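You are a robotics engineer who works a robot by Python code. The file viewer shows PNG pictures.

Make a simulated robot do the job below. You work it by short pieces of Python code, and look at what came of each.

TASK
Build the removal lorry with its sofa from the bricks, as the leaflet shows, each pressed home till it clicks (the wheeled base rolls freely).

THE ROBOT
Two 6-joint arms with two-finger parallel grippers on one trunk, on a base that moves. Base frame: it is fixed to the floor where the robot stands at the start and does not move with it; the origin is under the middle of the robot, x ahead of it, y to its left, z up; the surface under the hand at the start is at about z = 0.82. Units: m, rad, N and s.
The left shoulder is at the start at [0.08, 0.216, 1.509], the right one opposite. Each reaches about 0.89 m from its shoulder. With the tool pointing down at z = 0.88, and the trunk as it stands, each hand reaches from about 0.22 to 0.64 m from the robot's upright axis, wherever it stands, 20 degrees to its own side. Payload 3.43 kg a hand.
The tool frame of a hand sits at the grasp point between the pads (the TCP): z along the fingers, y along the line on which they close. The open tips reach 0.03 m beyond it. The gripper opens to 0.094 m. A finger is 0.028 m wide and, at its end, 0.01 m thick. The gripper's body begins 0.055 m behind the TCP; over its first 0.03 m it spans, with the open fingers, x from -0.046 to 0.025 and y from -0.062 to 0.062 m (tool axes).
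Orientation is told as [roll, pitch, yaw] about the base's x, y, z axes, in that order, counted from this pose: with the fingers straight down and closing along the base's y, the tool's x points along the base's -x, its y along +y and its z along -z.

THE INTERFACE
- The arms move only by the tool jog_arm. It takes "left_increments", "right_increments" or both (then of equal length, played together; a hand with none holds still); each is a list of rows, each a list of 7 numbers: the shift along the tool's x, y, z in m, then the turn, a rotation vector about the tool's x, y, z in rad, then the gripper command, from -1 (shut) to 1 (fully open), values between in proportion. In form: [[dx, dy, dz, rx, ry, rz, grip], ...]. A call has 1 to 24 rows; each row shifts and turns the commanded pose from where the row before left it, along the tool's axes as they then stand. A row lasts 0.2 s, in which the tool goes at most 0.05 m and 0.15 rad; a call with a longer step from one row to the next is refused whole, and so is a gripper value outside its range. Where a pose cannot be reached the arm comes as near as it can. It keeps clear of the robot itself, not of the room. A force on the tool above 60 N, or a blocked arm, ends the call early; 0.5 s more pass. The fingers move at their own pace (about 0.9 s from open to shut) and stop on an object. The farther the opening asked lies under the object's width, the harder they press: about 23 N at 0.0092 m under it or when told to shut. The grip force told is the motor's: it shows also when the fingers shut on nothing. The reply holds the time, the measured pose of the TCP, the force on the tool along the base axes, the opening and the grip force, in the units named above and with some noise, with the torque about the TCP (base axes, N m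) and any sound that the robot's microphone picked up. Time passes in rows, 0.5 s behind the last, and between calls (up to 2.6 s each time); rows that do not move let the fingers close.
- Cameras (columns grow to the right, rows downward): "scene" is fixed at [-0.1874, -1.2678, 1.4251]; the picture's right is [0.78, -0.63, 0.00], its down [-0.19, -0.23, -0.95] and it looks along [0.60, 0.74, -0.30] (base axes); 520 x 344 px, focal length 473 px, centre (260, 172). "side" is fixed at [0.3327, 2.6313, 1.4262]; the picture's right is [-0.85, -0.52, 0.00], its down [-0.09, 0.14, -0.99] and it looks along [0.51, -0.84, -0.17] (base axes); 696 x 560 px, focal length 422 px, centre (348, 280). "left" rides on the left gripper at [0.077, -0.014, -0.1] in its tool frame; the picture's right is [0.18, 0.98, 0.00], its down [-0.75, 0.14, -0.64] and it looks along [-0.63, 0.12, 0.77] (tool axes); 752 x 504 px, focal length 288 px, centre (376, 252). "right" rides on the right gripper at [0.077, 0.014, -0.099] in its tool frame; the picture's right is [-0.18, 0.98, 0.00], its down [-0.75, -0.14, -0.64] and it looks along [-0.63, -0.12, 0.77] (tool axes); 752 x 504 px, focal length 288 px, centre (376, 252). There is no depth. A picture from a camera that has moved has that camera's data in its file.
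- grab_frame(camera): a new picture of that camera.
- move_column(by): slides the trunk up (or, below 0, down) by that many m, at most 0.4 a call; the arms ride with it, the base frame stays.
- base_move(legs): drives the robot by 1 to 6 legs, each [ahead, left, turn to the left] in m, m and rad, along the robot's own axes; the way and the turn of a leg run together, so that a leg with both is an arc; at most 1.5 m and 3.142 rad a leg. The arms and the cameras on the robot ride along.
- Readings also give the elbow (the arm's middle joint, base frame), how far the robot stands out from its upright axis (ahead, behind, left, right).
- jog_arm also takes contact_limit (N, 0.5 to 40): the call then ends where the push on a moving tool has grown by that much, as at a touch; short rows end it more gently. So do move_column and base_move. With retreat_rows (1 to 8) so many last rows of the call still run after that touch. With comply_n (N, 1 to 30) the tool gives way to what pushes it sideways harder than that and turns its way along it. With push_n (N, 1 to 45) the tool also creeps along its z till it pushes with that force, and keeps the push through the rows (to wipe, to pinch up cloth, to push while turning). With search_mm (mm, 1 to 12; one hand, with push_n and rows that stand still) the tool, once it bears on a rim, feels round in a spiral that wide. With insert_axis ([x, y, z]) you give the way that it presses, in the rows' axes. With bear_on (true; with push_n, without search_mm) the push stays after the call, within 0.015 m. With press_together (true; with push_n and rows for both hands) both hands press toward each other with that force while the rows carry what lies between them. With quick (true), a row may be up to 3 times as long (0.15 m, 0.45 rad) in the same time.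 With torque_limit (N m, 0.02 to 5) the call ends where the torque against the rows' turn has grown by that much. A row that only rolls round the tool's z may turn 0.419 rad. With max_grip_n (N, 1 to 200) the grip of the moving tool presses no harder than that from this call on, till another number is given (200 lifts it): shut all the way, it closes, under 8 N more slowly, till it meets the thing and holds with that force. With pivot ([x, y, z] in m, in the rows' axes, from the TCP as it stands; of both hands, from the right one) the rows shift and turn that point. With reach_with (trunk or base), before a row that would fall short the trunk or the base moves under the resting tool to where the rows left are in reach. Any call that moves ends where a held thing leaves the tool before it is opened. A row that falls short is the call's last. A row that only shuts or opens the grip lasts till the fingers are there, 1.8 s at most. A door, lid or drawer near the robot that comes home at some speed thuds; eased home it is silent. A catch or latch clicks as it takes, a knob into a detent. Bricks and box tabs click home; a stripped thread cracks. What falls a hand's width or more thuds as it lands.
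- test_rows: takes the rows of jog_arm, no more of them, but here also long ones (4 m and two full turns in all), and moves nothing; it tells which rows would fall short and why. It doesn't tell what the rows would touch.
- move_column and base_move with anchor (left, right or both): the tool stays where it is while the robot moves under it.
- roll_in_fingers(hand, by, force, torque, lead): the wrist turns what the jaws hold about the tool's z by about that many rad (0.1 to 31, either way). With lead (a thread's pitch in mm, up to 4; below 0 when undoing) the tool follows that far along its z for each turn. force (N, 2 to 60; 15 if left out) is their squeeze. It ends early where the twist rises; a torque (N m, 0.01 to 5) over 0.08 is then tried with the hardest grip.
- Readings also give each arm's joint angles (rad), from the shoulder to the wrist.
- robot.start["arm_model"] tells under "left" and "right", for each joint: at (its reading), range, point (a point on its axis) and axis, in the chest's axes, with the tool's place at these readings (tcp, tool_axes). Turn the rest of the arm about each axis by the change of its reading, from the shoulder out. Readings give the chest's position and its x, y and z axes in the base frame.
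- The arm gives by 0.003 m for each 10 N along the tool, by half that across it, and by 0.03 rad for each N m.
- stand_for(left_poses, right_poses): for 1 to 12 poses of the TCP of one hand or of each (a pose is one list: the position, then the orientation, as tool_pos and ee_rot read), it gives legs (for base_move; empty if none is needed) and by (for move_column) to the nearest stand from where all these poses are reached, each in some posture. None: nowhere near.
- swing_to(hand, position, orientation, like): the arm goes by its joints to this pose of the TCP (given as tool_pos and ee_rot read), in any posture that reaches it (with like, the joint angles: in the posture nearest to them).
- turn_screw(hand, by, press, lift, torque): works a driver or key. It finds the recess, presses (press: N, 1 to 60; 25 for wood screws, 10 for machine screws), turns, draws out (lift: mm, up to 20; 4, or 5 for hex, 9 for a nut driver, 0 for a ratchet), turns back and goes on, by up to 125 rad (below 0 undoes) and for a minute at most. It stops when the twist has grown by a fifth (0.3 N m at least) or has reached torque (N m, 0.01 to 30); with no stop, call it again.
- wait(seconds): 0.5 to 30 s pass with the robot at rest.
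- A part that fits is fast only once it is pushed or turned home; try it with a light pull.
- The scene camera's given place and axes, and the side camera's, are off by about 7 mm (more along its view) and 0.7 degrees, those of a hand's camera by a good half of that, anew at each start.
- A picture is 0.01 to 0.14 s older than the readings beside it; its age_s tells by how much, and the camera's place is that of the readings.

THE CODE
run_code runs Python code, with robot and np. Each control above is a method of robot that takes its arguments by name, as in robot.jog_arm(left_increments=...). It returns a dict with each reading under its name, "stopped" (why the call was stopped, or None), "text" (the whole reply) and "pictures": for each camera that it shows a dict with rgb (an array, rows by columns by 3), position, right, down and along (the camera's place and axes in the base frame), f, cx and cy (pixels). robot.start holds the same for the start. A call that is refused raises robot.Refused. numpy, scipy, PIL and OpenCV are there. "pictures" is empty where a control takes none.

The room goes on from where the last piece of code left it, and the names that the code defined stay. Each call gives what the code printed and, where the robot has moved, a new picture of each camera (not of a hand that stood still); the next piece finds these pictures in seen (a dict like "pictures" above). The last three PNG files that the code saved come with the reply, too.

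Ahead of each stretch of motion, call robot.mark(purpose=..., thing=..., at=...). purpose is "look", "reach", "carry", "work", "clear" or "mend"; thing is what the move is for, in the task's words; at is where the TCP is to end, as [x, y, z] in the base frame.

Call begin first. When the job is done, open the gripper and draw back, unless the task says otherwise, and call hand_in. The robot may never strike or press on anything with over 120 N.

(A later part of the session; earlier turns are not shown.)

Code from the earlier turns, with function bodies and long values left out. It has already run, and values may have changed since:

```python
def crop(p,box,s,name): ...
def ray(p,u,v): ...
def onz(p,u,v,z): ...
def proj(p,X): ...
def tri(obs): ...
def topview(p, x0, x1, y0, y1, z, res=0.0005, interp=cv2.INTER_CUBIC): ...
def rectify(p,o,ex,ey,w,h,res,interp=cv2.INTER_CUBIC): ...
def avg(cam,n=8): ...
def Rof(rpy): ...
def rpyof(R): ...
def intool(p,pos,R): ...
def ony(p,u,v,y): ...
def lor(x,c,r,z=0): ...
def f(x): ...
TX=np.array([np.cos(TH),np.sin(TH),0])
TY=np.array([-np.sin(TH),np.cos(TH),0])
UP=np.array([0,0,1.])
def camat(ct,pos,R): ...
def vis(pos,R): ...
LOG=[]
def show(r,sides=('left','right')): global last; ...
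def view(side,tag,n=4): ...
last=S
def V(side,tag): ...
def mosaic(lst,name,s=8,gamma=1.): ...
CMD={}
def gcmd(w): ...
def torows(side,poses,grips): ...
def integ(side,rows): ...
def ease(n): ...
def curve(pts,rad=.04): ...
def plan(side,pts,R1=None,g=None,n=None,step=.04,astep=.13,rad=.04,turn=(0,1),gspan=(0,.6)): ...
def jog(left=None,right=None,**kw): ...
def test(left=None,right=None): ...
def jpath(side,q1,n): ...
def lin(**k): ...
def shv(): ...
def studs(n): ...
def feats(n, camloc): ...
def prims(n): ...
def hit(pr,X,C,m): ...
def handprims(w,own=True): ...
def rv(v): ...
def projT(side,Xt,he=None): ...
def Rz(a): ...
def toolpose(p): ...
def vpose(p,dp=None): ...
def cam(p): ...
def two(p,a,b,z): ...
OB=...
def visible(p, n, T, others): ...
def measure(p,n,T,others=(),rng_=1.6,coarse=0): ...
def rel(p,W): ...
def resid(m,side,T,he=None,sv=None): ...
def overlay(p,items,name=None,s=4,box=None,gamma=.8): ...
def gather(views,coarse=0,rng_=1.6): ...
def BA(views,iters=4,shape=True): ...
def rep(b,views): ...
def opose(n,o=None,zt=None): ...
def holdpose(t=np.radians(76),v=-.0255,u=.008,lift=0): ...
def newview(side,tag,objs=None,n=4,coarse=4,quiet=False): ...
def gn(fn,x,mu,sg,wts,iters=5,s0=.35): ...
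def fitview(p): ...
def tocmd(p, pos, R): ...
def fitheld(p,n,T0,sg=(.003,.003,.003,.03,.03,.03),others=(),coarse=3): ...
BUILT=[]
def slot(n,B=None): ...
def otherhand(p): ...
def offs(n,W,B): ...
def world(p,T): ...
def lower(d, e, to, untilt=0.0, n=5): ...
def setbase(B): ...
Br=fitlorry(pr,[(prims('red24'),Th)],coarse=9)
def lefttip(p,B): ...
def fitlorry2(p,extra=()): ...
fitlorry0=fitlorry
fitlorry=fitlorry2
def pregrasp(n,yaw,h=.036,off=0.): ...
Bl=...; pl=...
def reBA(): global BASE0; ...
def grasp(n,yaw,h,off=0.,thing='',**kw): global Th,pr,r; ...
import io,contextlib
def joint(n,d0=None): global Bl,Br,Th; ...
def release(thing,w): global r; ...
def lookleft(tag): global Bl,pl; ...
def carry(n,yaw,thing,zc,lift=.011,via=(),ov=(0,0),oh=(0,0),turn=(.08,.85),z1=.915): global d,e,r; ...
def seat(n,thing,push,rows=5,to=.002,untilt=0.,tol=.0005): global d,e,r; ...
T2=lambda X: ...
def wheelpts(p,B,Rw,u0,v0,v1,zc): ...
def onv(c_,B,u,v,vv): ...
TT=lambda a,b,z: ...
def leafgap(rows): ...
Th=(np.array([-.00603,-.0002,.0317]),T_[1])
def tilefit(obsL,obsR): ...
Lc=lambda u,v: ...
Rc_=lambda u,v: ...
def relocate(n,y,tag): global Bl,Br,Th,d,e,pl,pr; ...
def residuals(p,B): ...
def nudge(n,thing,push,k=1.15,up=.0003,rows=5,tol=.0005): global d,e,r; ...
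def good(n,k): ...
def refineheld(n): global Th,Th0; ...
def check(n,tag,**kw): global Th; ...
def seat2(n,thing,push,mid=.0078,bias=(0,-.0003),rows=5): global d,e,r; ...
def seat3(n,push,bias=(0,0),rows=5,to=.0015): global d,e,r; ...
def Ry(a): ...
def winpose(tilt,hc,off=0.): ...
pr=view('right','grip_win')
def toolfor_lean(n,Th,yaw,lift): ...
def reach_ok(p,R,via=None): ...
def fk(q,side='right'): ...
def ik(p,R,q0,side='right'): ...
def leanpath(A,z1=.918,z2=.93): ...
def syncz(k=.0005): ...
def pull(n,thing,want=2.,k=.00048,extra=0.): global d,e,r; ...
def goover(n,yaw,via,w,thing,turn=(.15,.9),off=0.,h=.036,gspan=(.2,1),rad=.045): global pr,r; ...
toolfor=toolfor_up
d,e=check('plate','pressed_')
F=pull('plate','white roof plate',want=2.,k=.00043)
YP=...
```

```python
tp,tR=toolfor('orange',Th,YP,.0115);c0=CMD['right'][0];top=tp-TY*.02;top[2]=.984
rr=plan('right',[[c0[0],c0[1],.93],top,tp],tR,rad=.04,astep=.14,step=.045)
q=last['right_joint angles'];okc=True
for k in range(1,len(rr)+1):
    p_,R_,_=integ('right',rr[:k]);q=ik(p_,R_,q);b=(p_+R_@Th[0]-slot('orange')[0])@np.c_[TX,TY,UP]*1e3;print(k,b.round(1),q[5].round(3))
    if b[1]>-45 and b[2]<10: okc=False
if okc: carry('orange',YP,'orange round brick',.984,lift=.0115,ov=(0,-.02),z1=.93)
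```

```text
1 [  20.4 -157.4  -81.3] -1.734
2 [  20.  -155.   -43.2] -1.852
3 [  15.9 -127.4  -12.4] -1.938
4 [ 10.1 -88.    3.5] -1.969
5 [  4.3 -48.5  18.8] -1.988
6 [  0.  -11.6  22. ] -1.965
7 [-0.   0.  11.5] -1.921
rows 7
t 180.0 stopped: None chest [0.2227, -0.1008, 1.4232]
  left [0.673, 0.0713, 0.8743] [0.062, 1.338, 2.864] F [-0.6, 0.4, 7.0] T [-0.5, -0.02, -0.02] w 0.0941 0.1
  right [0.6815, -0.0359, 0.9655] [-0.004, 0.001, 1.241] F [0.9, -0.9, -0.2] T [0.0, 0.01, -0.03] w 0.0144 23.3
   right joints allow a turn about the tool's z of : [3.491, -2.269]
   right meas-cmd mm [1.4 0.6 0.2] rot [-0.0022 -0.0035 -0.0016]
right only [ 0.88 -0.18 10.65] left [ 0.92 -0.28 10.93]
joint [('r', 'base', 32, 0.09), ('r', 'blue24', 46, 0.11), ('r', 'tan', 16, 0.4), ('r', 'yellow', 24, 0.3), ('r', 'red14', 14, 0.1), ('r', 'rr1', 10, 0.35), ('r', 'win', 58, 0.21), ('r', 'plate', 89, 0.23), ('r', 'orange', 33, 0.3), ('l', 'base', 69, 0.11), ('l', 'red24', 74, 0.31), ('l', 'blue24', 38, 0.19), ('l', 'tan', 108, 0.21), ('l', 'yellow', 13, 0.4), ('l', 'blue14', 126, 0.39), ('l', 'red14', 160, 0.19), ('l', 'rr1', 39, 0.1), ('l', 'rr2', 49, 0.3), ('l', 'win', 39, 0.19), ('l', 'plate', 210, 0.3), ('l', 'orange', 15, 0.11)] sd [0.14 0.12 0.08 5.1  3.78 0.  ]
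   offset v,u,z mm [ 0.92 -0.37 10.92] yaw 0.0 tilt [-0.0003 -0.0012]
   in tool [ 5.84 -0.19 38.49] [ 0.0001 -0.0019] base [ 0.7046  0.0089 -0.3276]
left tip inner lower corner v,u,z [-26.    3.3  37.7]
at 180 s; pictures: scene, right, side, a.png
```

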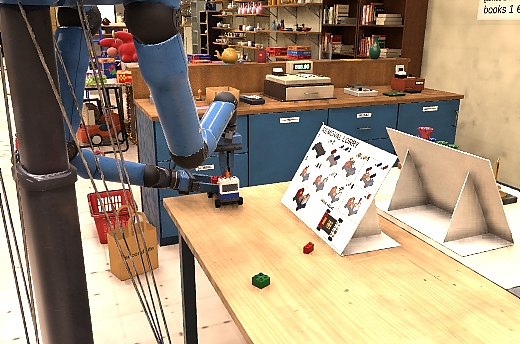

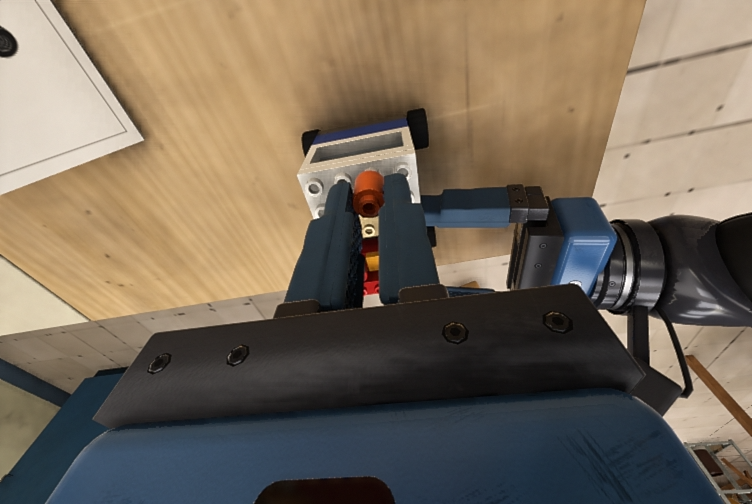

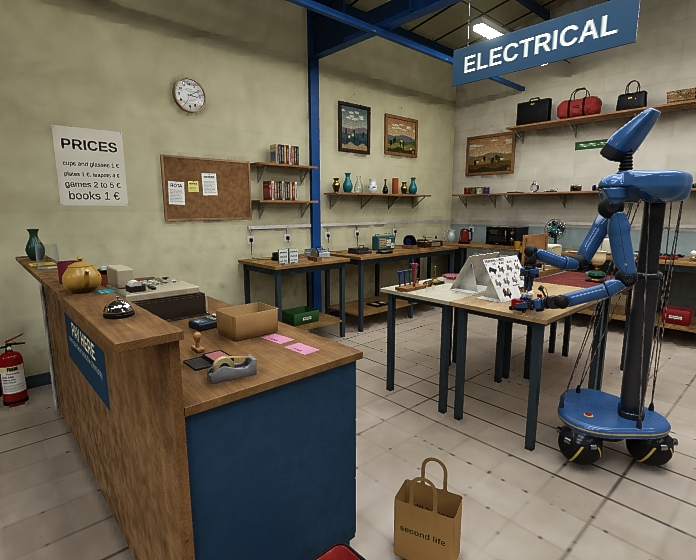

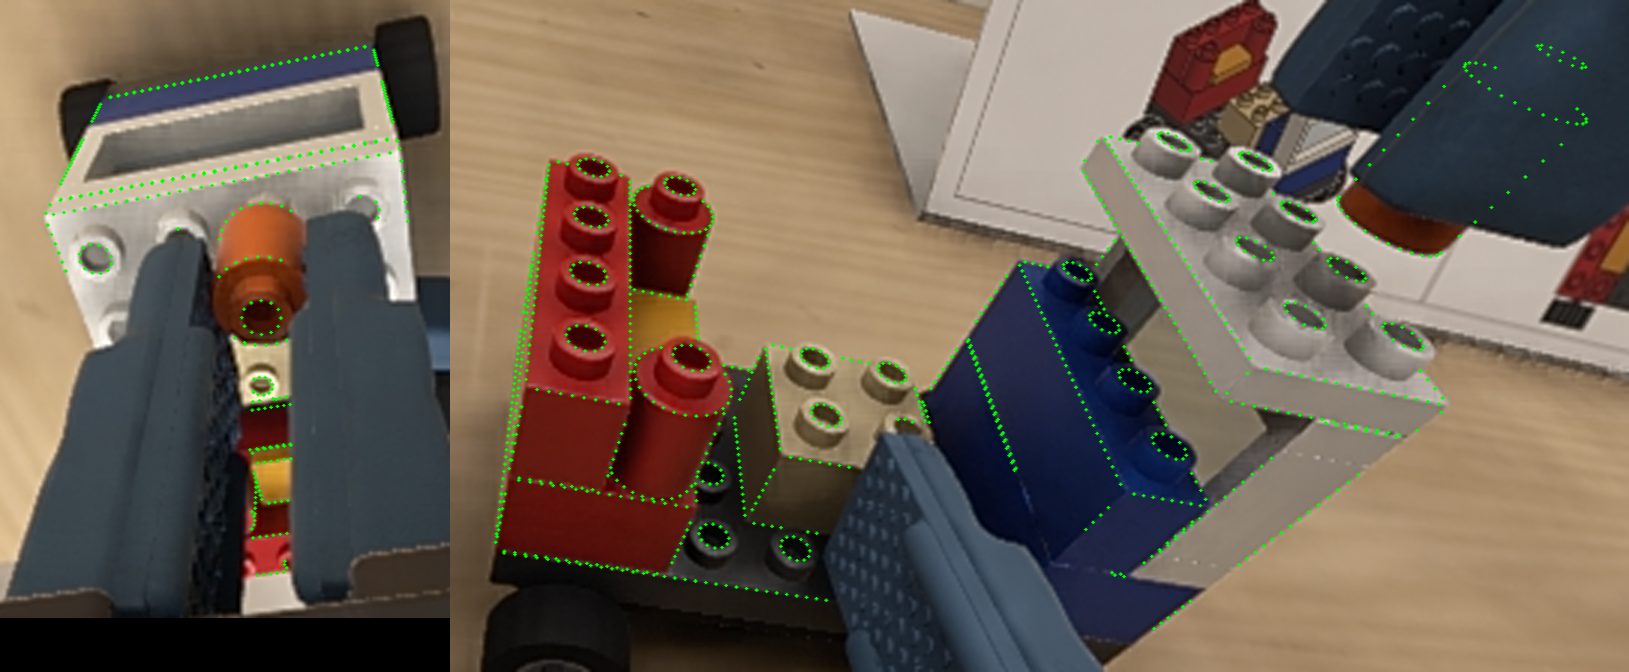

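```python
seat2('orange','orange round brick',0,mid=.007,bias=(-.0001,0.))
```

```text
t 180.9 stopped: None chest [0.2227, -0.1005, 1.4232]
  left [0.6731, 0.0714, 0.8743] [0.062, 1.338, 2.864] F [-0.4, 0.1, 7.2] T [-0.5, -0.05, -0.01] w 0.0941 0.0
  right [0.681, -0.036, 0.9615] [-0.004, 0.001, 1.241] F [-0.4, -0.9, 0.8] T [0.0, 0.0, 0.02] w 0.0144 22.5
   right joints allow a turn about the tool's z of : [3.491, -2.269]
   right meas-cmd mm [ 1.7 -0.1  0.1] rot [-0.0022 -0.0035 -0.0016]
right only [0.7  0.41 7.57] left [0.65 0.1  8.11]
joint [('r', 'base', 32, 0.08), ('r', 'blue24', 46, 0.18), ('r', 'tan', 17, 0.23), ('r', 'yellow', 22, 0.2), ('r', 'red14', 15, 0.19), ('r', 'win', 56, 0.28), ('r', 'plate', 81, 0.29), ('r', 'orange', 34, 0.31), ('l', 'base', 68, 0.1), ('l', 'red24', 76, 0.31), ('l', 'blue24', 37, 0.2), ('l', 'tan', 107, 0.21), ('l', 'yellow', 13, 0.31), ('l', 'blue14', 127, 0.31), ('l', 'red14', 161, 0.19), ('l', 'rr1', 38, 0.1), ('l', 'rr2', 49, 0.4), ('l', 'win', 38, 0.15), ('l', 'plate', 209, 0.3), ('l', 'orange', 15, 0.2)] sd [0.14 0.13 0.09 5.13 3.79 0.  ]
   offset v,u,z mm [0.68 0.05 8.11] yaw 0.0 tilt [-0.0014 -0.0006]
   in tool [ 5.96 -0.16 38.28] [-0.0006 -0.0018] base [ 0.7036  0.0095 -0.3279]
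left tip inner lower corner v,u,z [-25.9   3.3  37.6]
t 181.9 stopped: None chest [0.2226, -0.102, 1.4241]
  left [0.673, 0.0713, 0.8744] [0.058, 1.337, 2.86] F [-0.6, 0.5, 7.5] T [-0.45, -0.01, -0.05] w 0.094 0.1
  right [0.6785, -0.0345, 0.9582] [-0.006, 0.002, 1.242] F [1.3, -1.4, 6.3] T [-0.08, -0.03, 0.03] w 0.0144 23.3
   right joints allow a turn about the tool's z of : [3.491, -2.269]
   right meas-cmd mm [-0.   1.2  3.4] rot [-0.0038 -0.005  -0.0006]
right only [-1.09  0.46  3.86] left [-1.23  0.13  4.25]
joint [('r', 'base', 32, 0.12), ('r', 'blue24', 46, 0.11), ('r', 'tan', 12, 0.26), ('r', 'yellow', 19, 0.29), ('r', 'win', 58, 0.21), ('r', 'plate', 77, 0.45), ('r', 'orange', 33, 0.21), ('l', 'base', 68, 0.11), ('l', 'red24', 78, 0.29), ('l', 'blue24', 38, 0.3), ('l', 'tan', 108, 0.21), ('l', 'yellow', 12, 0.4), ('l', 'blue14', 124, 0.35), ('l', 'red14', 159, 0.18), ('l', 'rr1', 37, 0.1), ('l', 'rr2', 49, 0.4), ('l', 'win', 39, 0.2), ('l', 'plate', 177, 0.38), ('l', 'orange', 15, 0.25)] sd [0.14 0.12 0.1  5.1  3.78 0.  ]
   offset v,u,z mm [-1.18  0.23  4.26] yaw 0.0 tilt [-0.0018  0.0024]
   in tool [ 5.95 -0.07 38.35] [ 0.0003 -0.0021] base [ 0.7035  0.0095 -0.3262]
left tip inner lower corner v,u,z [-26.    3.3  37.7]
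at 182 s; pictures: scene, right, side, a.png
```

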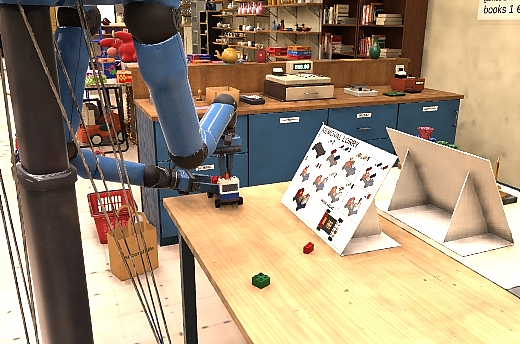

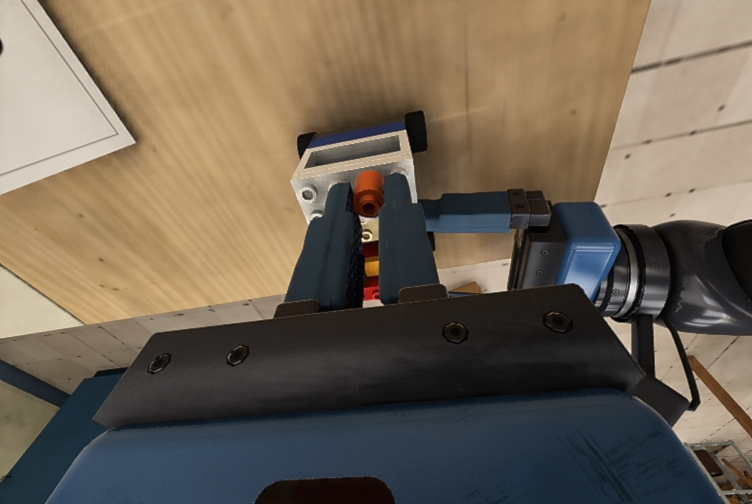

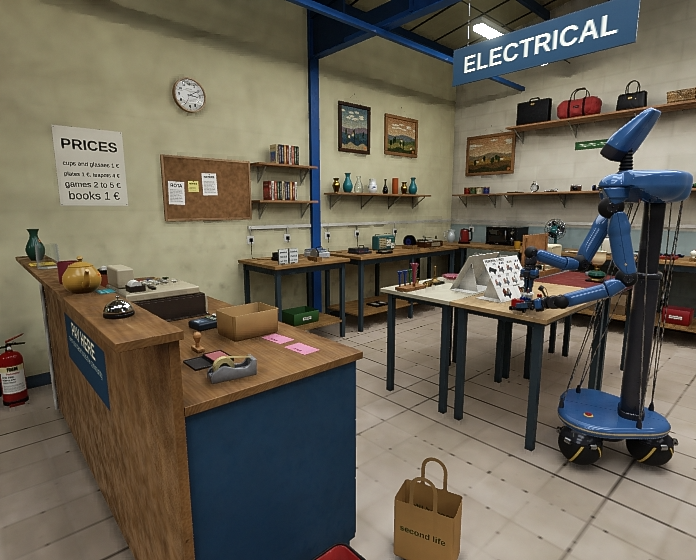

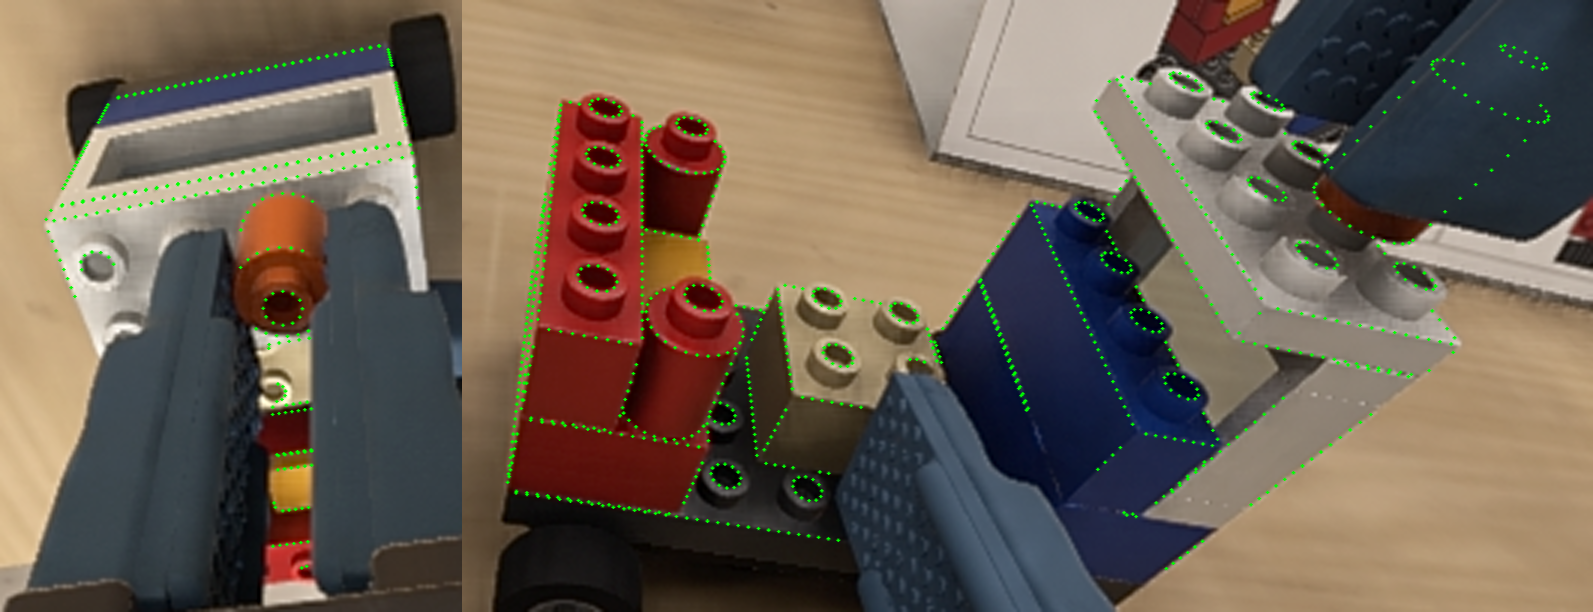

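```python
print([ (l['clock'],l['right_joint angles']) for l in LOG[-3:]])
c,cR,_=CMD['right']
p1=c+UP*.0032; p2=c+UP*.0048+Br[1]@[.0011,-.0002,0]
robot.mark(purpose='mend',thing='orange round brick: lift off the stud rim and centre it',at=list(map(float,p2)))
r=jog(None,plan('right',[p1,p2],cR,n=3,rad=.001))
d,e=check('orange','lift_');print(last['right_joint angles'])
```

```text
[(180.0, [-0.642, 0.351, 0.0, 1.571, -0.003, -1.922, -0.602]), (180.9, [-0.642, 0.347, 0.0, 1.562, -0.003, -1.911, -0.6]), (181.9, [-0.646, 0.344, 0.0, 1.557, -0.005, -1.901, -0.599])]
t 182.9 stopped: None chest [0.2241, -0.1004, 1.4238]
  left [0.6731, 0.0714, 0.8743] [0.063, 1.338, 2.863] F [-0.6, 0.0, 8.6] T [-0.49, -0.04, -0.01] w 0.0941 0.0
  right [0.6798, -0.0349, 0.9583] [-0.004, 0.002, 1.242] F [-0.7, -0.5, 0.2] T [-0.04, 0.01, 0.0] w 0.0144 23.2
   right joints allow a turn about the tool's z of : [3.491, -2.269]
   right meas-cmd mm [ 0.3  1.3 -1.3] rot [-0.0032 -0.0031 -0.0006]
right only [-0.22  2.34  5.15] left [-0.37  2.05  5.47]
joint [('r', 'base', 16, 0.31), ('r', 'blue24', 22, 0.41), ('r', 'win', 43, 0.22), ('r', 'plate', 70, 0.19), ('r', 'orange', 34, 0.2), ('l', 'base', 68, 0.1), ('l', 'red24', 79, 0.3), ('l', 'blue24', 38, 0.21), ('l', 'tan', 107, 0.21), ('l', 'yellow', 13, 0.39), ('l', 'blue14', 127, 0.39), ('l', 'red14', 161, 0.19), ('l', 'rr1', 39, 0.1), ('l', 'rr2', 49, 0.31), ('l', 'win', 39, 0.2), ('l', 'plate', 179, 0.3), ('l', 'orange', 10, 0.33)] sd [0.17 0.14 0.13 5.22 3.82 0.  ]
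   offset v,u,z mm [-0.19  2.3   5.34] yaw 0.0 tilt [0.0002 0.0016]
   in tool [ 5.66 -0.2  38.87] [-0.0006 -0.0025] base [ 0.7035  0.0073 -0.3258]
left tip inner lower corner v,u,z [-25.9   3.3  37.7]
[-0.642, 0.346, 0.0, 1.56, -0.003, -1.906, -0.6]
at 183 s; pictures: scene, side, a.png
```

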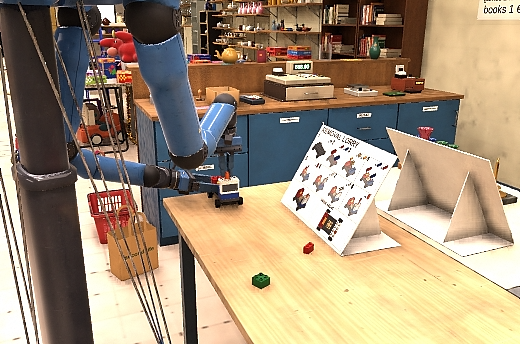

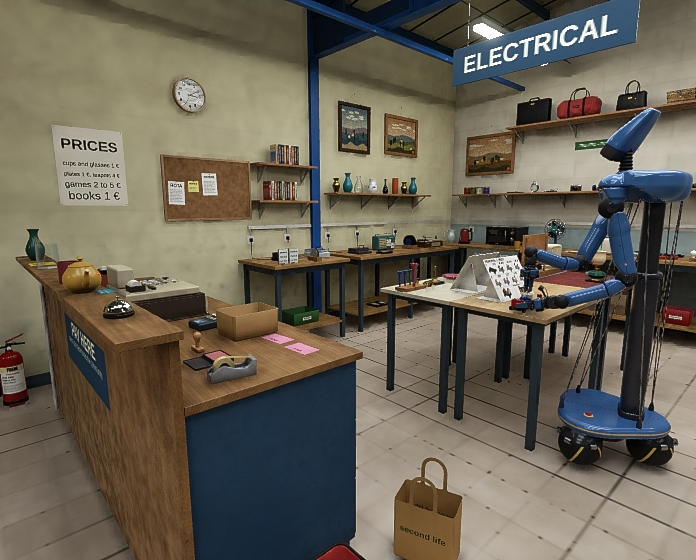

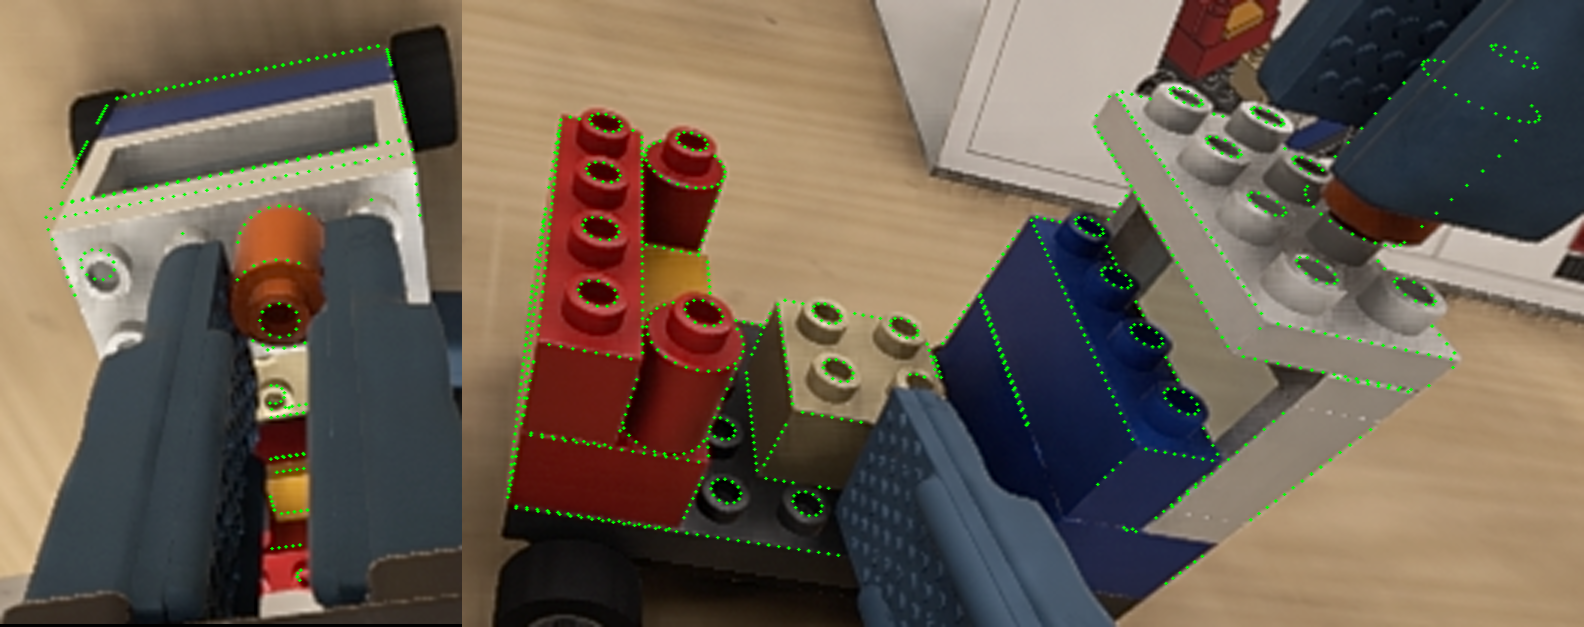

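```python
for b0 in ([0.7042,0.0103,-0.3265],):
    OB['base']=np.array(b0);d,e=check('orange','lift2_')
```

```text
right only [-0.24  2.46  4.83] left [-0.13  2.37  5.34]
joint [('r', 'base', 14, 0.35), ('r', 'blue24', 21, 0.46), ('r', 'win', 43, 0.27), ('r', 'plate', 71, 0.19), ('r', 'orange', 35, 0.21), ('l', 'base', 69, 0.1), ('l', 'red24', 79, 0.3), ('l', 'blue24', 38, 0.2), ('l', 'tan', 108, 0.21), ('l', 'yellow', 13, 0.4), ('l', 'blue14', 125, 0.39), ('l', 'red14', 162, 0.19), ('l', 'rr1', 39, 0.1), ('l', 'rr2', 49, 0.3), ('l', 'win', 39, 0.2), ('l', 'plate', 179, 0.3), ('l', 'orange', 9, 0.37)] sd [0.17 0.15 0.14 5.22 3.83 0.  ]
   offset v,u,z mm [-0.18  2.27  5.37] yaw 0.0 tilt [0.0004 0.0014]
   in tool [ 5.69 -0.2  38.84] [-0.0004 -0.0027] base [ 0.7034  0.0073 -0.3257]
left tip inner lower corner v,u,z [-25.9   3.3  37.7]
at 183 s; pictures: a.png
```

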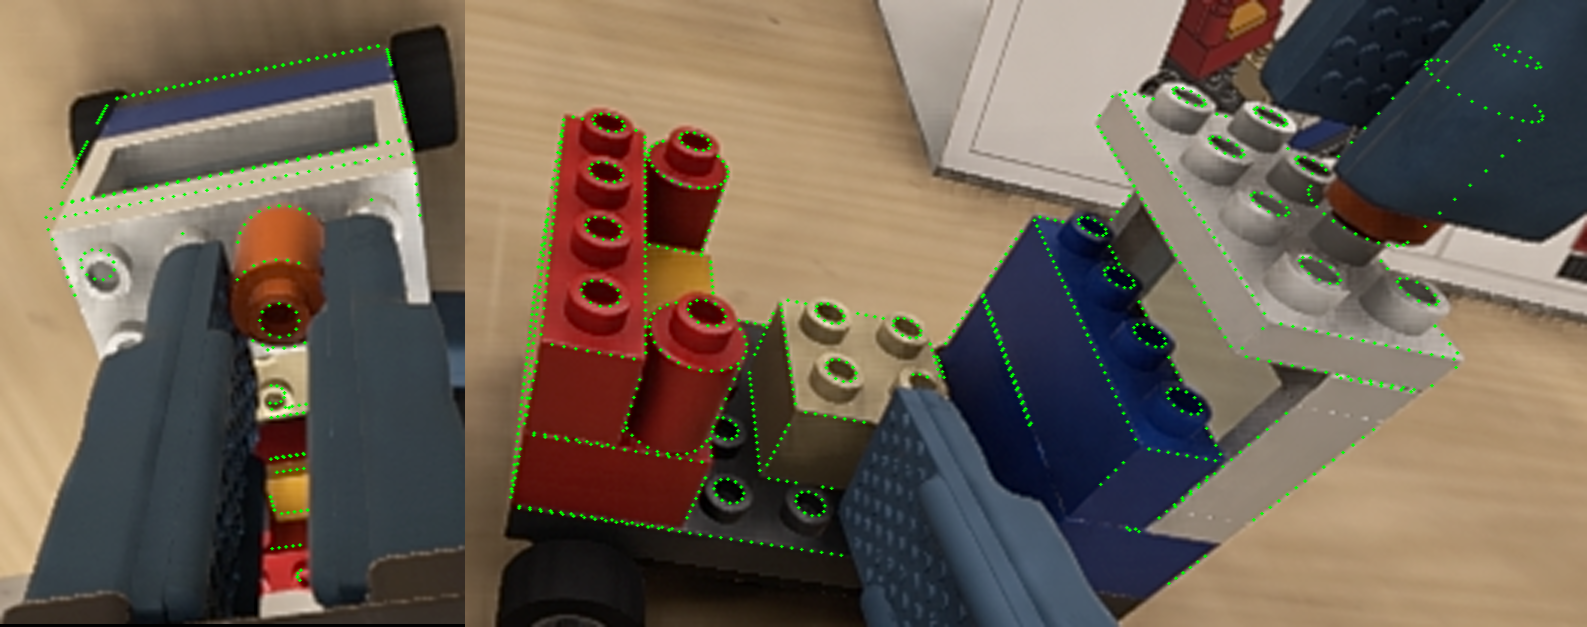

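```python
fitlorry_wide=fitlorry
def fitlorry(p,extra=()):
    if p['side']!='right': return fitlorry_wide(p,extra)
    b0=OB['base'].copy();best=None
    for du in (-.002,-.001,0,.001,.002):
        OB['base']=b0+np.r_[TY[:2]*du,0]
        with contextlib.redirect_stdout(io.StringIO()) as f_: B=fitlorry0(p,extra,coarse=0)
        st=eval(f_.getvalue()[f_.getvalue().index('{'):]);sc=sum(n_/(.3+m_) for n_,m_ in st.values())
        if best is None or sc>best[0]: best=(sc,B,f_.getvalue())
    OB['base']=b0;print(best[2]);return best[1]
OB['base']=np.array([0.7040,0.0100,-0.3265]);d,e=check('orange','lift3_',verbose=True)
```

```text
held orange bottom centre in tool [ 5.71 -0.16 38.78] tilt [ 0.0015 -0.003 ] xaxis [-0.3242 -0.946   0.0024] sd [0.14 0.13 0.19 2.9  3.73 0.  ] 33 0.19
right lorry shift [-0.08 -1.37 -0.03 -2.22  0.91 -3.29] sd [0.13 0.08 0.22 1.01 1.3  1.89] {'base': (32, 0.06), 'blue24': (46, 0.22), 'tan': (14, 0.25), 'yellow': (20, 0.21), 'win': (50, 0.27), 'plate': (81, 0.3)}

   offset v,u,z mm [-0.04 -0.2   5.07] yaw 0.0 tilt [ 0.0003 -0.0014]
left lorry shift [ 0.47 -2.84 -0.78  0.68 -1.1   0.21] sd [0.05 0.05 0.04 0.74 0.78 0.86] {'base': (69, 0.11), 'red24': (78, 0.31), 'blue24': (38, 0.25), 'tan': (107, 0.22), 'yellow': (12, 0.4), 'blue14': (126, 0.39), 'red14': (159, 0.18), 'rr1': (39, 0.11), 'rr2': (49, 0.31), 'win': (39, 0.19), 'plate': (174, 0.3)}
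   left: [0.18 0.68 0.72 6.   5.94 0.  ] 13 0.17
   offset v,u,z mm [ 0.11 -0.24  5.56] yaw 0.0 tilt [ 0.0005 -0.0014]

right only [-0.04 -0.2   5.07] left [ 0.11 -0.24  5.56]
joint [('r', 'base', 32, 0.09), ('r', 'blue24', 46, 0.19), ('r', 'tan', 14, 0.2), ('r', 'yellow', 20, 0.21), ('r', 'win', 55, 0.32), ('r', 'plate', 80, 0.35), ('r', 'orange', 35, 0.22), ('l', 'base', 69, 0.11), ('l', 'red24', 78, 0.32), ('l', 'blue24', 38, 0.25), ('l', 'tan', 107, 0.21), ('l', 'yellow', 13, 0.41), ('l', 'blue14', 125, 0.39), ('l', 'red14', 161, 0.19), ('l', 'rr1', 39, 0.1), ('l', 'rr2', 49, 0.3), ('l', 'win', 39, 0.19), ('l', 'plate', 179, 0.3), ('l', 'orange', 9, 0.42)] sd [0.16 0.14 0.12 5.17 3.83 0.  ]
   offset v,u,z mm [ 0.05 -0.09  4.85] yaw 0.0 tilt [-0.0002 -0.0004]
   in tool [ 5.57 -0.25 39.07] [-0.0004 -0.0025] base [ 0.7042  0.0094 -0.3297]
left tip inner lower corner v,u,z [-25.9   3.3  37.7]
at 183 s; pictures: a.png
```

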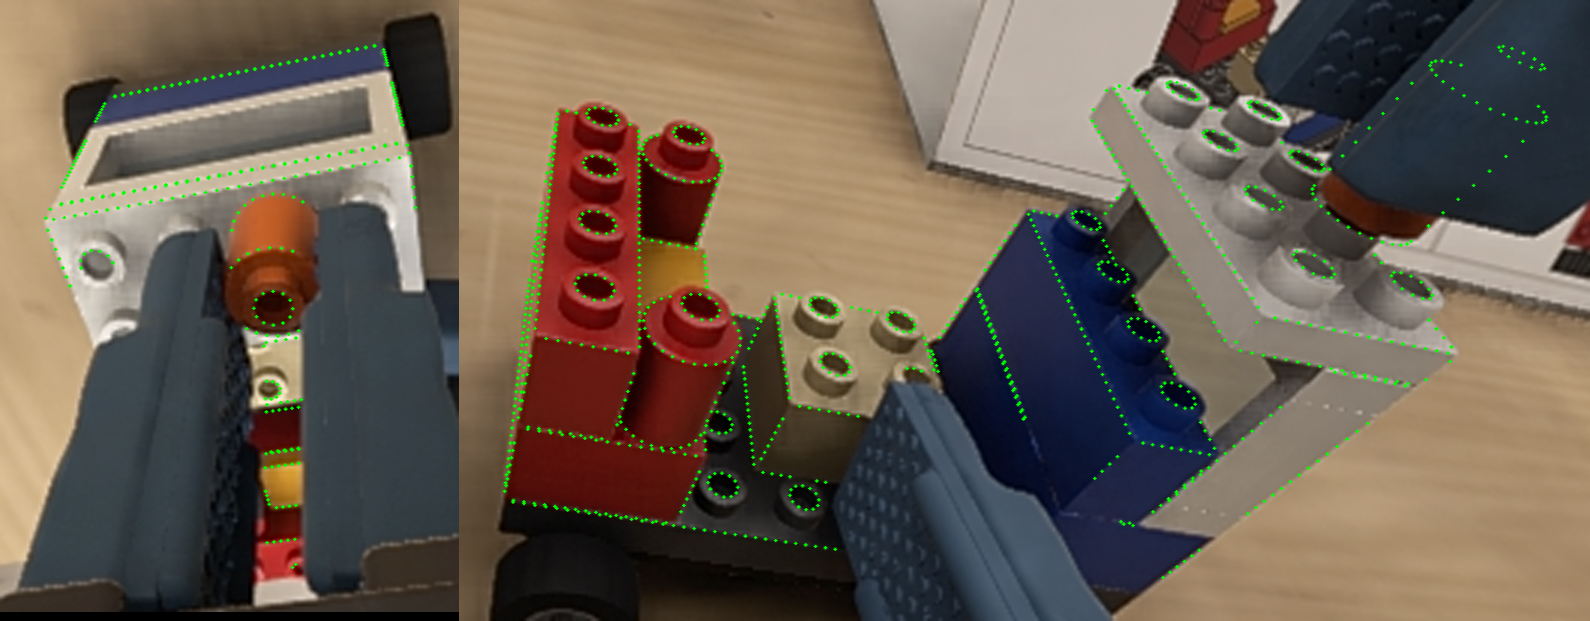

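```python
c,cR,_=CMD['right'];p2=c-UP*.0042
robot.mark(purpose='work',thing='press the orange round brick home',at=list(map(float,p2-UP*.002)))
r=jog(None,plan('right',[p2],cR,n=3),contact_limit=8)
d,e=check('orange','touch2_')
if np.hypot(*d[:2])<.00055 and d[2]<.0037 and 'heard' not in r:
    r=jog(None,[[0,0,0,0,0,0,-1]]*5,push_n=12);d,e=check('orange','pressed_')
```

```text
t 183.7 stopped: None chest [0.2238, -0.1003, 1.4238]
  left [0.6731, 0.0714, 0.8743] [0.058, 1.336, 2.863] F [0.8, -0.6, 7.5] T [-0.46, -0.05, 0.0] w 0.0941 0.1
  right [0.6796, -0.0354, 0.9564] [-0.002, 0.002, 1.241] F [-1.6, 1.6, 4.1] T [-0.01, 0.07, -0.02] w 0.0144 23.1
   right joints allow a turn about the tool's z of : [3.491, -2.269]
   right meas-cmd mm [0.1 0.8 1. ] rot [-0.0025 -0.0012 -0.0016]
right only [0.2  0.04 2.5 ] left [ 0.17 -0.1   2.84]
joint [('r', 'base', 32, 0.09), ('r', 'blue24', 46, 0.12), ('r', 'tan', 14, 0.31), ('r', 'yellow', 21, 0.2), ('r', 'win', 50, 0.26), ('r', 'plate', 78, 0.21), ('r', 'orange', 33, 0.21), ('l', 'base', 68, 0.11), ('l', 'red24', 80, 0.29), ('l', 'blue24', 38, 0.39), ('l', 'tan', 108, 0.21), ('l', 'yellow', 13, 0.4), ('l', 'blue14', 124, 0.3), ('l', 'red14', 162, 0.2), ('l', 'rr1', 38, 0.11), ('l', 'rr2', 50, 0.4), ('l', 'win', 40, 0.2), ('l', 'plate', 172, 0.21), ('l', 'orange', 15, 0.14)] sd [0.14 0.12 0.1  5.13 3.79 0.  ]
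   offset v,u,z mm [ 0.16 -0.13  2.84] yaw 0.0 tilt [0.0007 0.0008]
   in tool [ 5.84 -0.13 38.47] [ 0.0001 -0.0022] base [ 0.7036  0.0092 -0.3284]
left tip inner lower corner v,u,z [-25.8   3.3  37.5]
t 185.0 stopped: None chest [0.2232, -0.1011, 1.4229]
  left [0.6729, 0.0714, 0.8744] [0.054, 1.338, 2.855] F [1.7, -0.5, 6.0] T [-0.4, -0.06, 0.07] w 0.0941 0.1
  right [0.6797, -0.0353, 0.9546] [-0.002, 0.001, 1.241] F [-1.7, 0.7, 12.7] T [-0.03, 0.1, -0.03] w 0.0144 23.1
   left_mean force : [0.24, -0.81, 7.12]
   right_mean force : [-1.2, 0.88, 7.31]
   right joints allow a turn about the tool's z of : [3.491, -2.269]
   heard : click
   right meas-cmd mm [ 0.2  0.9 -0.8] rot [-0.0016 -0.0016 -0.0016]
right only [ 0.21  0.09 -0.44] left None
joint [('r', 'base', 32, 0.1), ('r', 'blue24', 46, 0.11), ('r', 'tan', 13, 0.28), ('r', 'yellow', 21, 0.22), ('r', 'win', 57, 0.34), ('r', 'plate', 79, 0.26), ('r', 'orange', 26, 0.25), ('l', 'base', 68, 0.11), ('l', 'red24', 80, 0.29), ('l', 'blue24', 36, 0.3), ('l', 'tan', 106, 0.21), ('l', 'yellow', 13, 0.4), ('l', 'blue14', 128, 0.3), ('l', 'red14', 157, 0.12), ('l', 'rr1', 37, 0.11), ('l', 'rr2', 52, 0.4), ('l', 'win', 40, 0.1), ('l', 'plate', 163, 0.3)] sd [0.27 0.74 1.25 5.84 3.96 0.  ]
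   offset v,u,z mm [ 0.19  0.33 -0.82] yaw 0.0 tilt [ 0.0011 -0.0004]
   in tool [ 5.4  -0.14 39.14] [ 0.0007 -0.0027] base [ 0.7033  0.0096 -0.3268]
left tip inner lower corner v,u,z [-25.8   3.3  37.6]
at 185 s; pictures: scene, right, side, a.png
```

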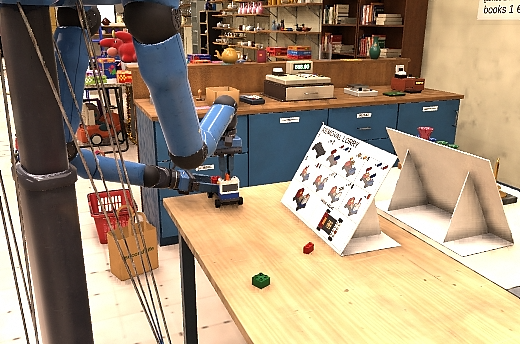

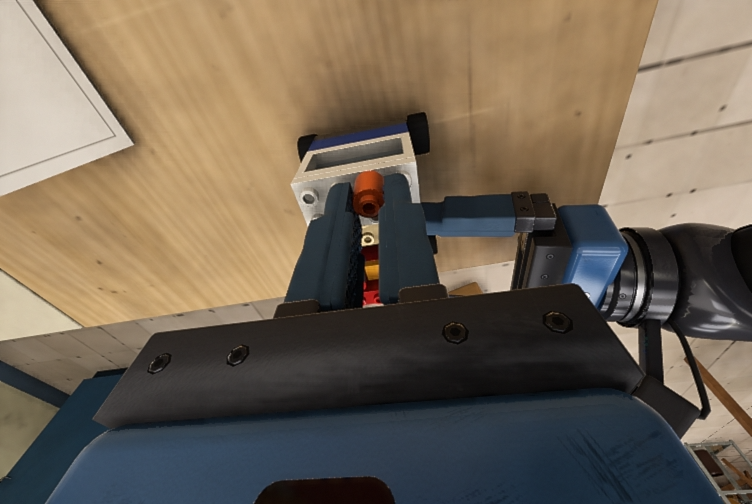

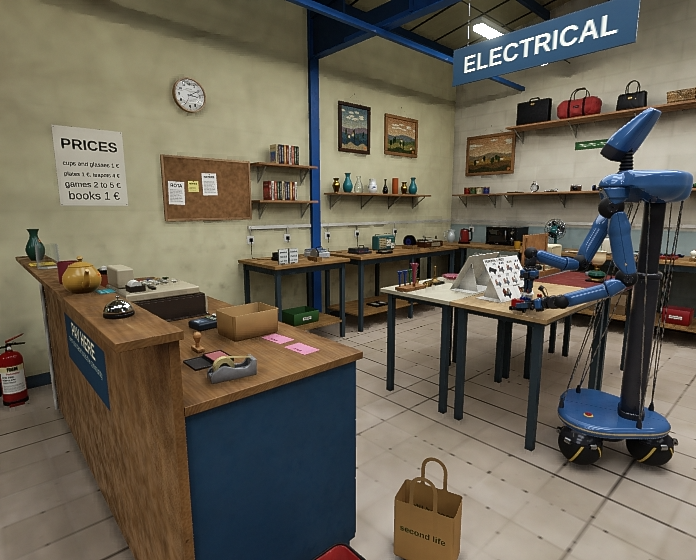

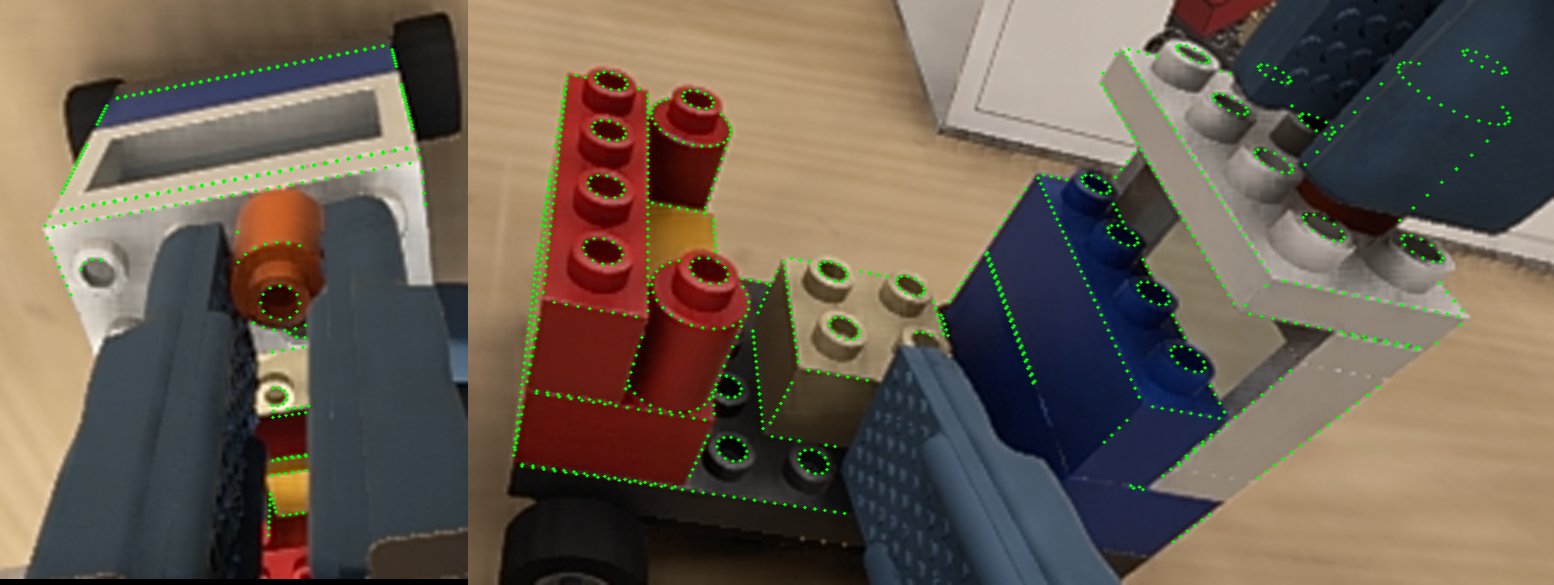

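```python
BUILT.append('orange')
F=pull('orange','orange round brick',want=1.5,k=.00048);print('pull',F)
if d[2]<.0008:
    release('orange round brick',.034)
    c=CMD['right'][0].copy();pe=c-TY*.19-TX*.03+UP*.012
    rr=plan('right',[c+UP*.018-TY*.025,pe],rad=.02,step=.04)
    t=robot.test_rows(right_increments=rr)['text'];print(t)
    if 'every row' in t:
        robot.mark(purpose='clear',thing='removal lorry',at=list(map(float,pe)))
        r=jog(None,rr);lookleft('after_orange');residuals(pl,Bl);crop(pl,(0,0,752,504),2,'c.png')
```

```text
t 186.0 stopped: None chest [0.2246, -0.0994, 1.4228]
  left [0.6731, 0.0711, 0.8742] [0.066, 1.335, 2.867] F [-0.6, -0.4, 9.4] T [-0.55, -0.02, -0.1] w 0.0941 0.0
  right [0.6794, -0.0357, 0.9547] [-0.003, 0.001, 1.241] F [1.3, 0.1, -2.4] T [0.04, -0.05, -0.01] w 0.0144 23.5
   right joints allow a turn about the tool's z of : [3.491, -2.269]
   right meas-cmd mm [-0.1  0.5  0.1] rot [-0.0019 -0.0025 -0.0016]
right only [ 0.17 -0.02 -0.32] left None
joint [('r', 'base', 32, 0.1), ('r', 'blue24', 46, 0.1), ('r', 'tan', 13, 0.21), ('r', 'yellow', 21, 0.2), ('r', 'win', 49, 0.28), ('r', 'plate', 82, 0.23), ('r', 'orange', 34, 0.2), ('l', 'base', 69, 0.11), ('l', 'red24', 79, 0.3), ('l', 'blue24', 38, 0.3), ('l', 'tan', 107, 0.21), ('l', 'yellow', 12, 0.35), ('l', 'blue14', 128, 0.3), ('l', 'red14', 162, 0.19), ('l', 'rr1', 38, 0.11), ('l', 'rr2', 49, 0.29), ('l', 'win', 40, 0.2), ('l', 'plate', 165, 0.21)] sd [0.22 0.49 0.94 5.43 3.82 0.  ]
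   offset v,u,z mm [ 0.17 -0.16 -0.19] yaw 0.0 tilt [0.0001 0.0008]
   in tool [ 5.83 -0.17 38.56] [-0.0005 -0.0022] base [ 0.7031  0.0092 -0.3262]
left tip inner lower corner v,u,z [-25.8   3.3  37.5]
pull -2.4
t 186.7 stopped: None chest [0.2242, -0.0993, 1.423]
  left [0.6731, 0.0714, 0.8743] [0.061, 1.337, 2.864] F [-1.2, 0.3, 8.1] T [-0.49, -0.06, -0.03] w 0.0941 0.1
  right [0.6801, -0.0356, 0.9555] [-0.004, 0.002, 1.241] F [0.9, 0.3, -0.3] T [-0.01, -0.01, 0.02] w 0.0337 0.1
   left_mean force : [-0.64, 0.26, 8.11]
   right_mean force : [0.31, -0.39, -0.95]
   right joints allow a turn about the tool's z of : [3.491, -2.269]
   right meas-cmd mm [0.6 0.6 0.9] rot [-0.0032 -0.0031 -0.0016]
right hand would fall short: row 4, 6 (row 4: joint 5 at its end (1 is at the shoulder); short by 0.025 m and 0.0 rad; the last pose is in reach with the trunk moved by 0.05 m; with reach_with the robot looks for a place from which the rows are in reach)
at 187 s; pictures: scene, right, side, a.png
```

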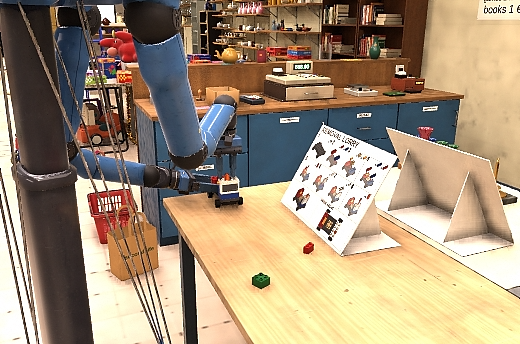

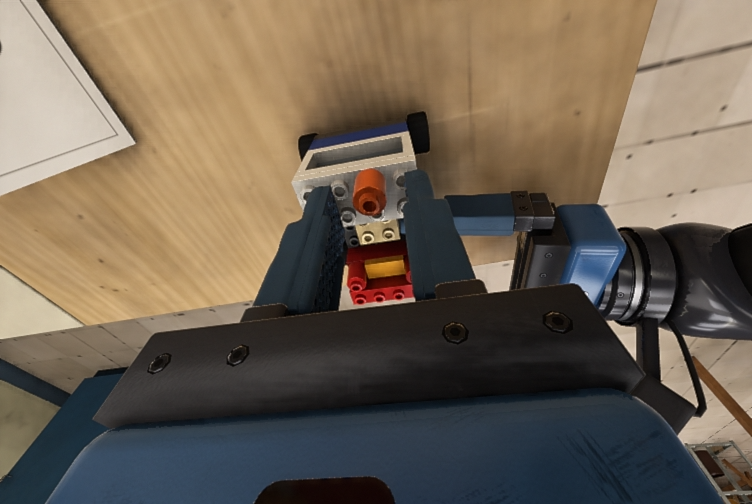

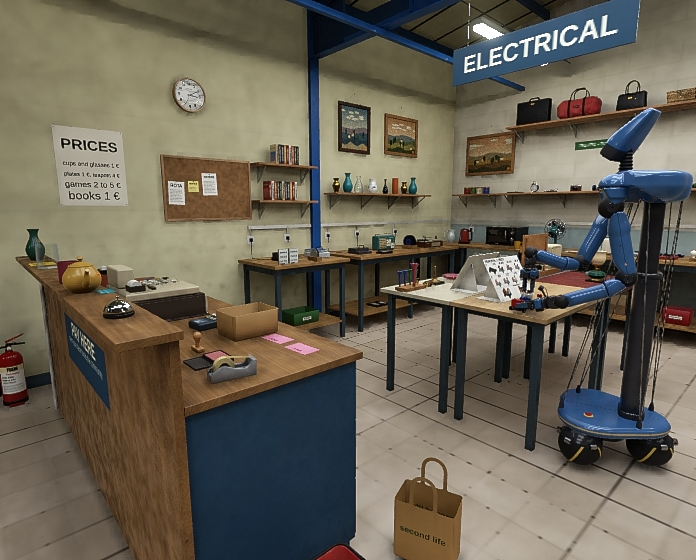

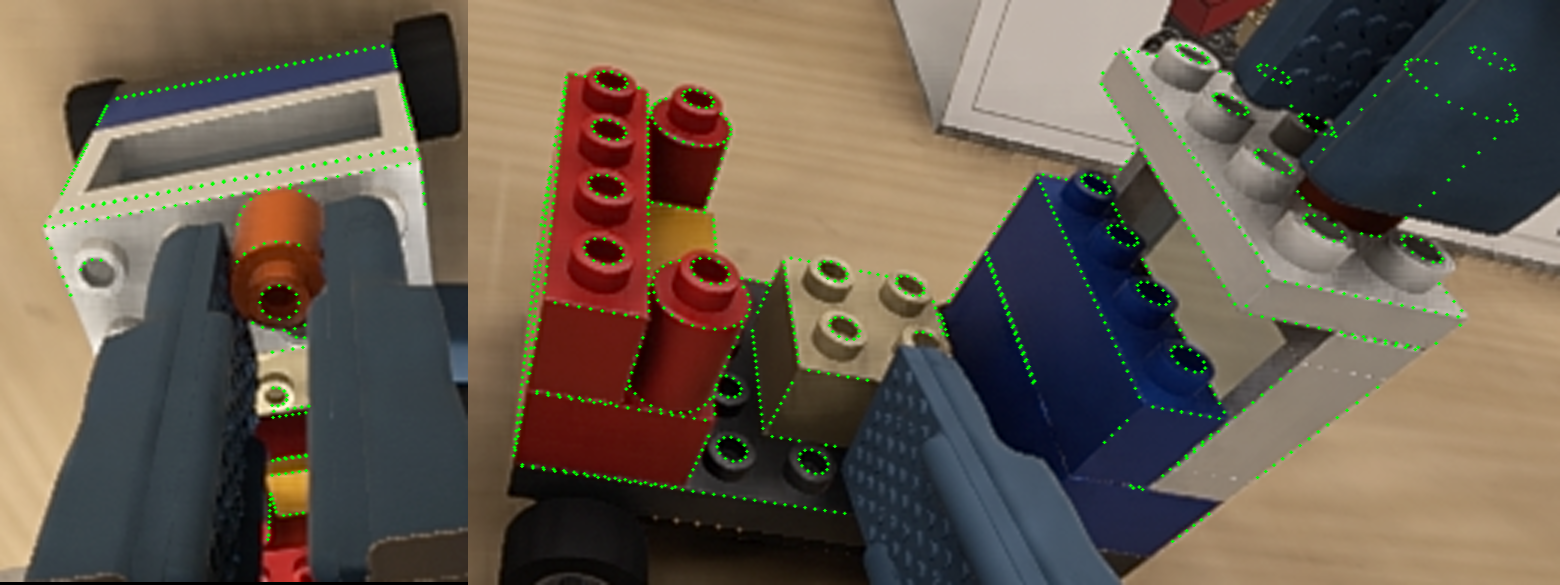

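```python
c=CMD['right'][0].copy();pe=c-TY*.18-UP*.008
rr=plan('right',[c+UP*.014-TY*.022,pe],g=1.,gspan=(.4,1),rad=.02,step=.036)
t=robot.test_rows(right_increments=rr)['text'];print(t)
if 'every row' in t:
    robot.mark(purpose='clear',thing='removal lorry',at=list(map(float,pe)))
    r=jog(None,rr);lookleft('after_orange');residuals(pl,Bl);crop(pl,(0,0,752,504),2,'c.png')
```

```text
every row is in reach
t 188.5 stopped: None chest [0.2226, -0.1004, 1.4236]
  left [0.6731, 0.0713, 0.8743] [0.059, 1.337, 2.861] F [-0.1, -0.3, 7.7] T [-0.52, -0.06, -0.01] w 0.0941 0.1
  right [0.6217, -0.2066, 0.9473] [-0.002, 0.004, 1.237] F [-0.5, 0.4, 0.0] T [0.02, -0.03, 0.0] w 0.0944 0.1
   right joints allow a turn about the tool's z of : [3.84, -2.094]
   right meas-cmd mm [ 1.1 -0.3  0.3] rot [-0.0044 -0.0006 -0.0056]
left lorry shift [ 1.42 -1.33 -0.21  1.64 -1.76  0.98] sd [0.05 0.05 0.04 0.68 0.72 0.81] {'base': (68, 0.15), 'red24': (80, 0.3), 'blue24': (39, 0.42), 'tan': (108, 0.21), 'yellow': (12, 0.3), 'blue14': (126, 0.29), 'red14': (161, 0.2), 'rr1': (40, 0.11), 'rr2': (50, 0.3), 'win': (39, 0.39), 'plate': (196, 0.3), 'orange': (52, 0.31)}
left tip inner lower corner v,u,z [-25.6   3.3  37.4]
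red24   offset v,u,z mm [-0.25  0.01  0.05] yaw 0.0005 tilt [ 0.0012 -0.0006]
blue24   offset v,u,z mm [ 0.49 -0.38 -0.66] yaw -0.0006 tilt [ 0.0008 -0.0001]
tan   offset v,u,z mm [0.25 0.02 0.  ] yaw -0.0008 tilt [ 0.0006 -0.0002]
yellow   offset v,u,z mm [0.16 0.1  0.2 ] yaw 0.0001 tilt [-0.      0.0001]
blue14   offset v,u,z mm [-0.03  0.03 -0.03] yaw -0.0019 tilt [ 0.0016 -0.0005]
red14   offset v,u,z mm [-0.29  0.01  0.1 ] yaw -0.0007 tilt [0.0019 0.0006]
rr1   offset v,u,z mm [-0.28  0.05 -0.02] yaw 0.0 tilt [-0.0006  0.    ]
rr2   offset v,u,z mm [-0.49  0.15  0.38] yaw 0.0 tilt [-0.0002  0.    ]
win   offset v,u,z mm [ 0.37 -0.21 -0.15] yaw -0.0013 tilt [-0.0008 -0.0009]
plate   offset v,u,z mm [ 0.03 -0.18 -0.06] yaw -0.0008 tilt [ 0.0007 -0.0029]
orange   offset v,u,z mm [-0.24  0.11 -0.02] yaw 0.0 tilt [-0.0008  0.0001]
at 189 s; pictures: scene, right, side, b.png, c.png
```

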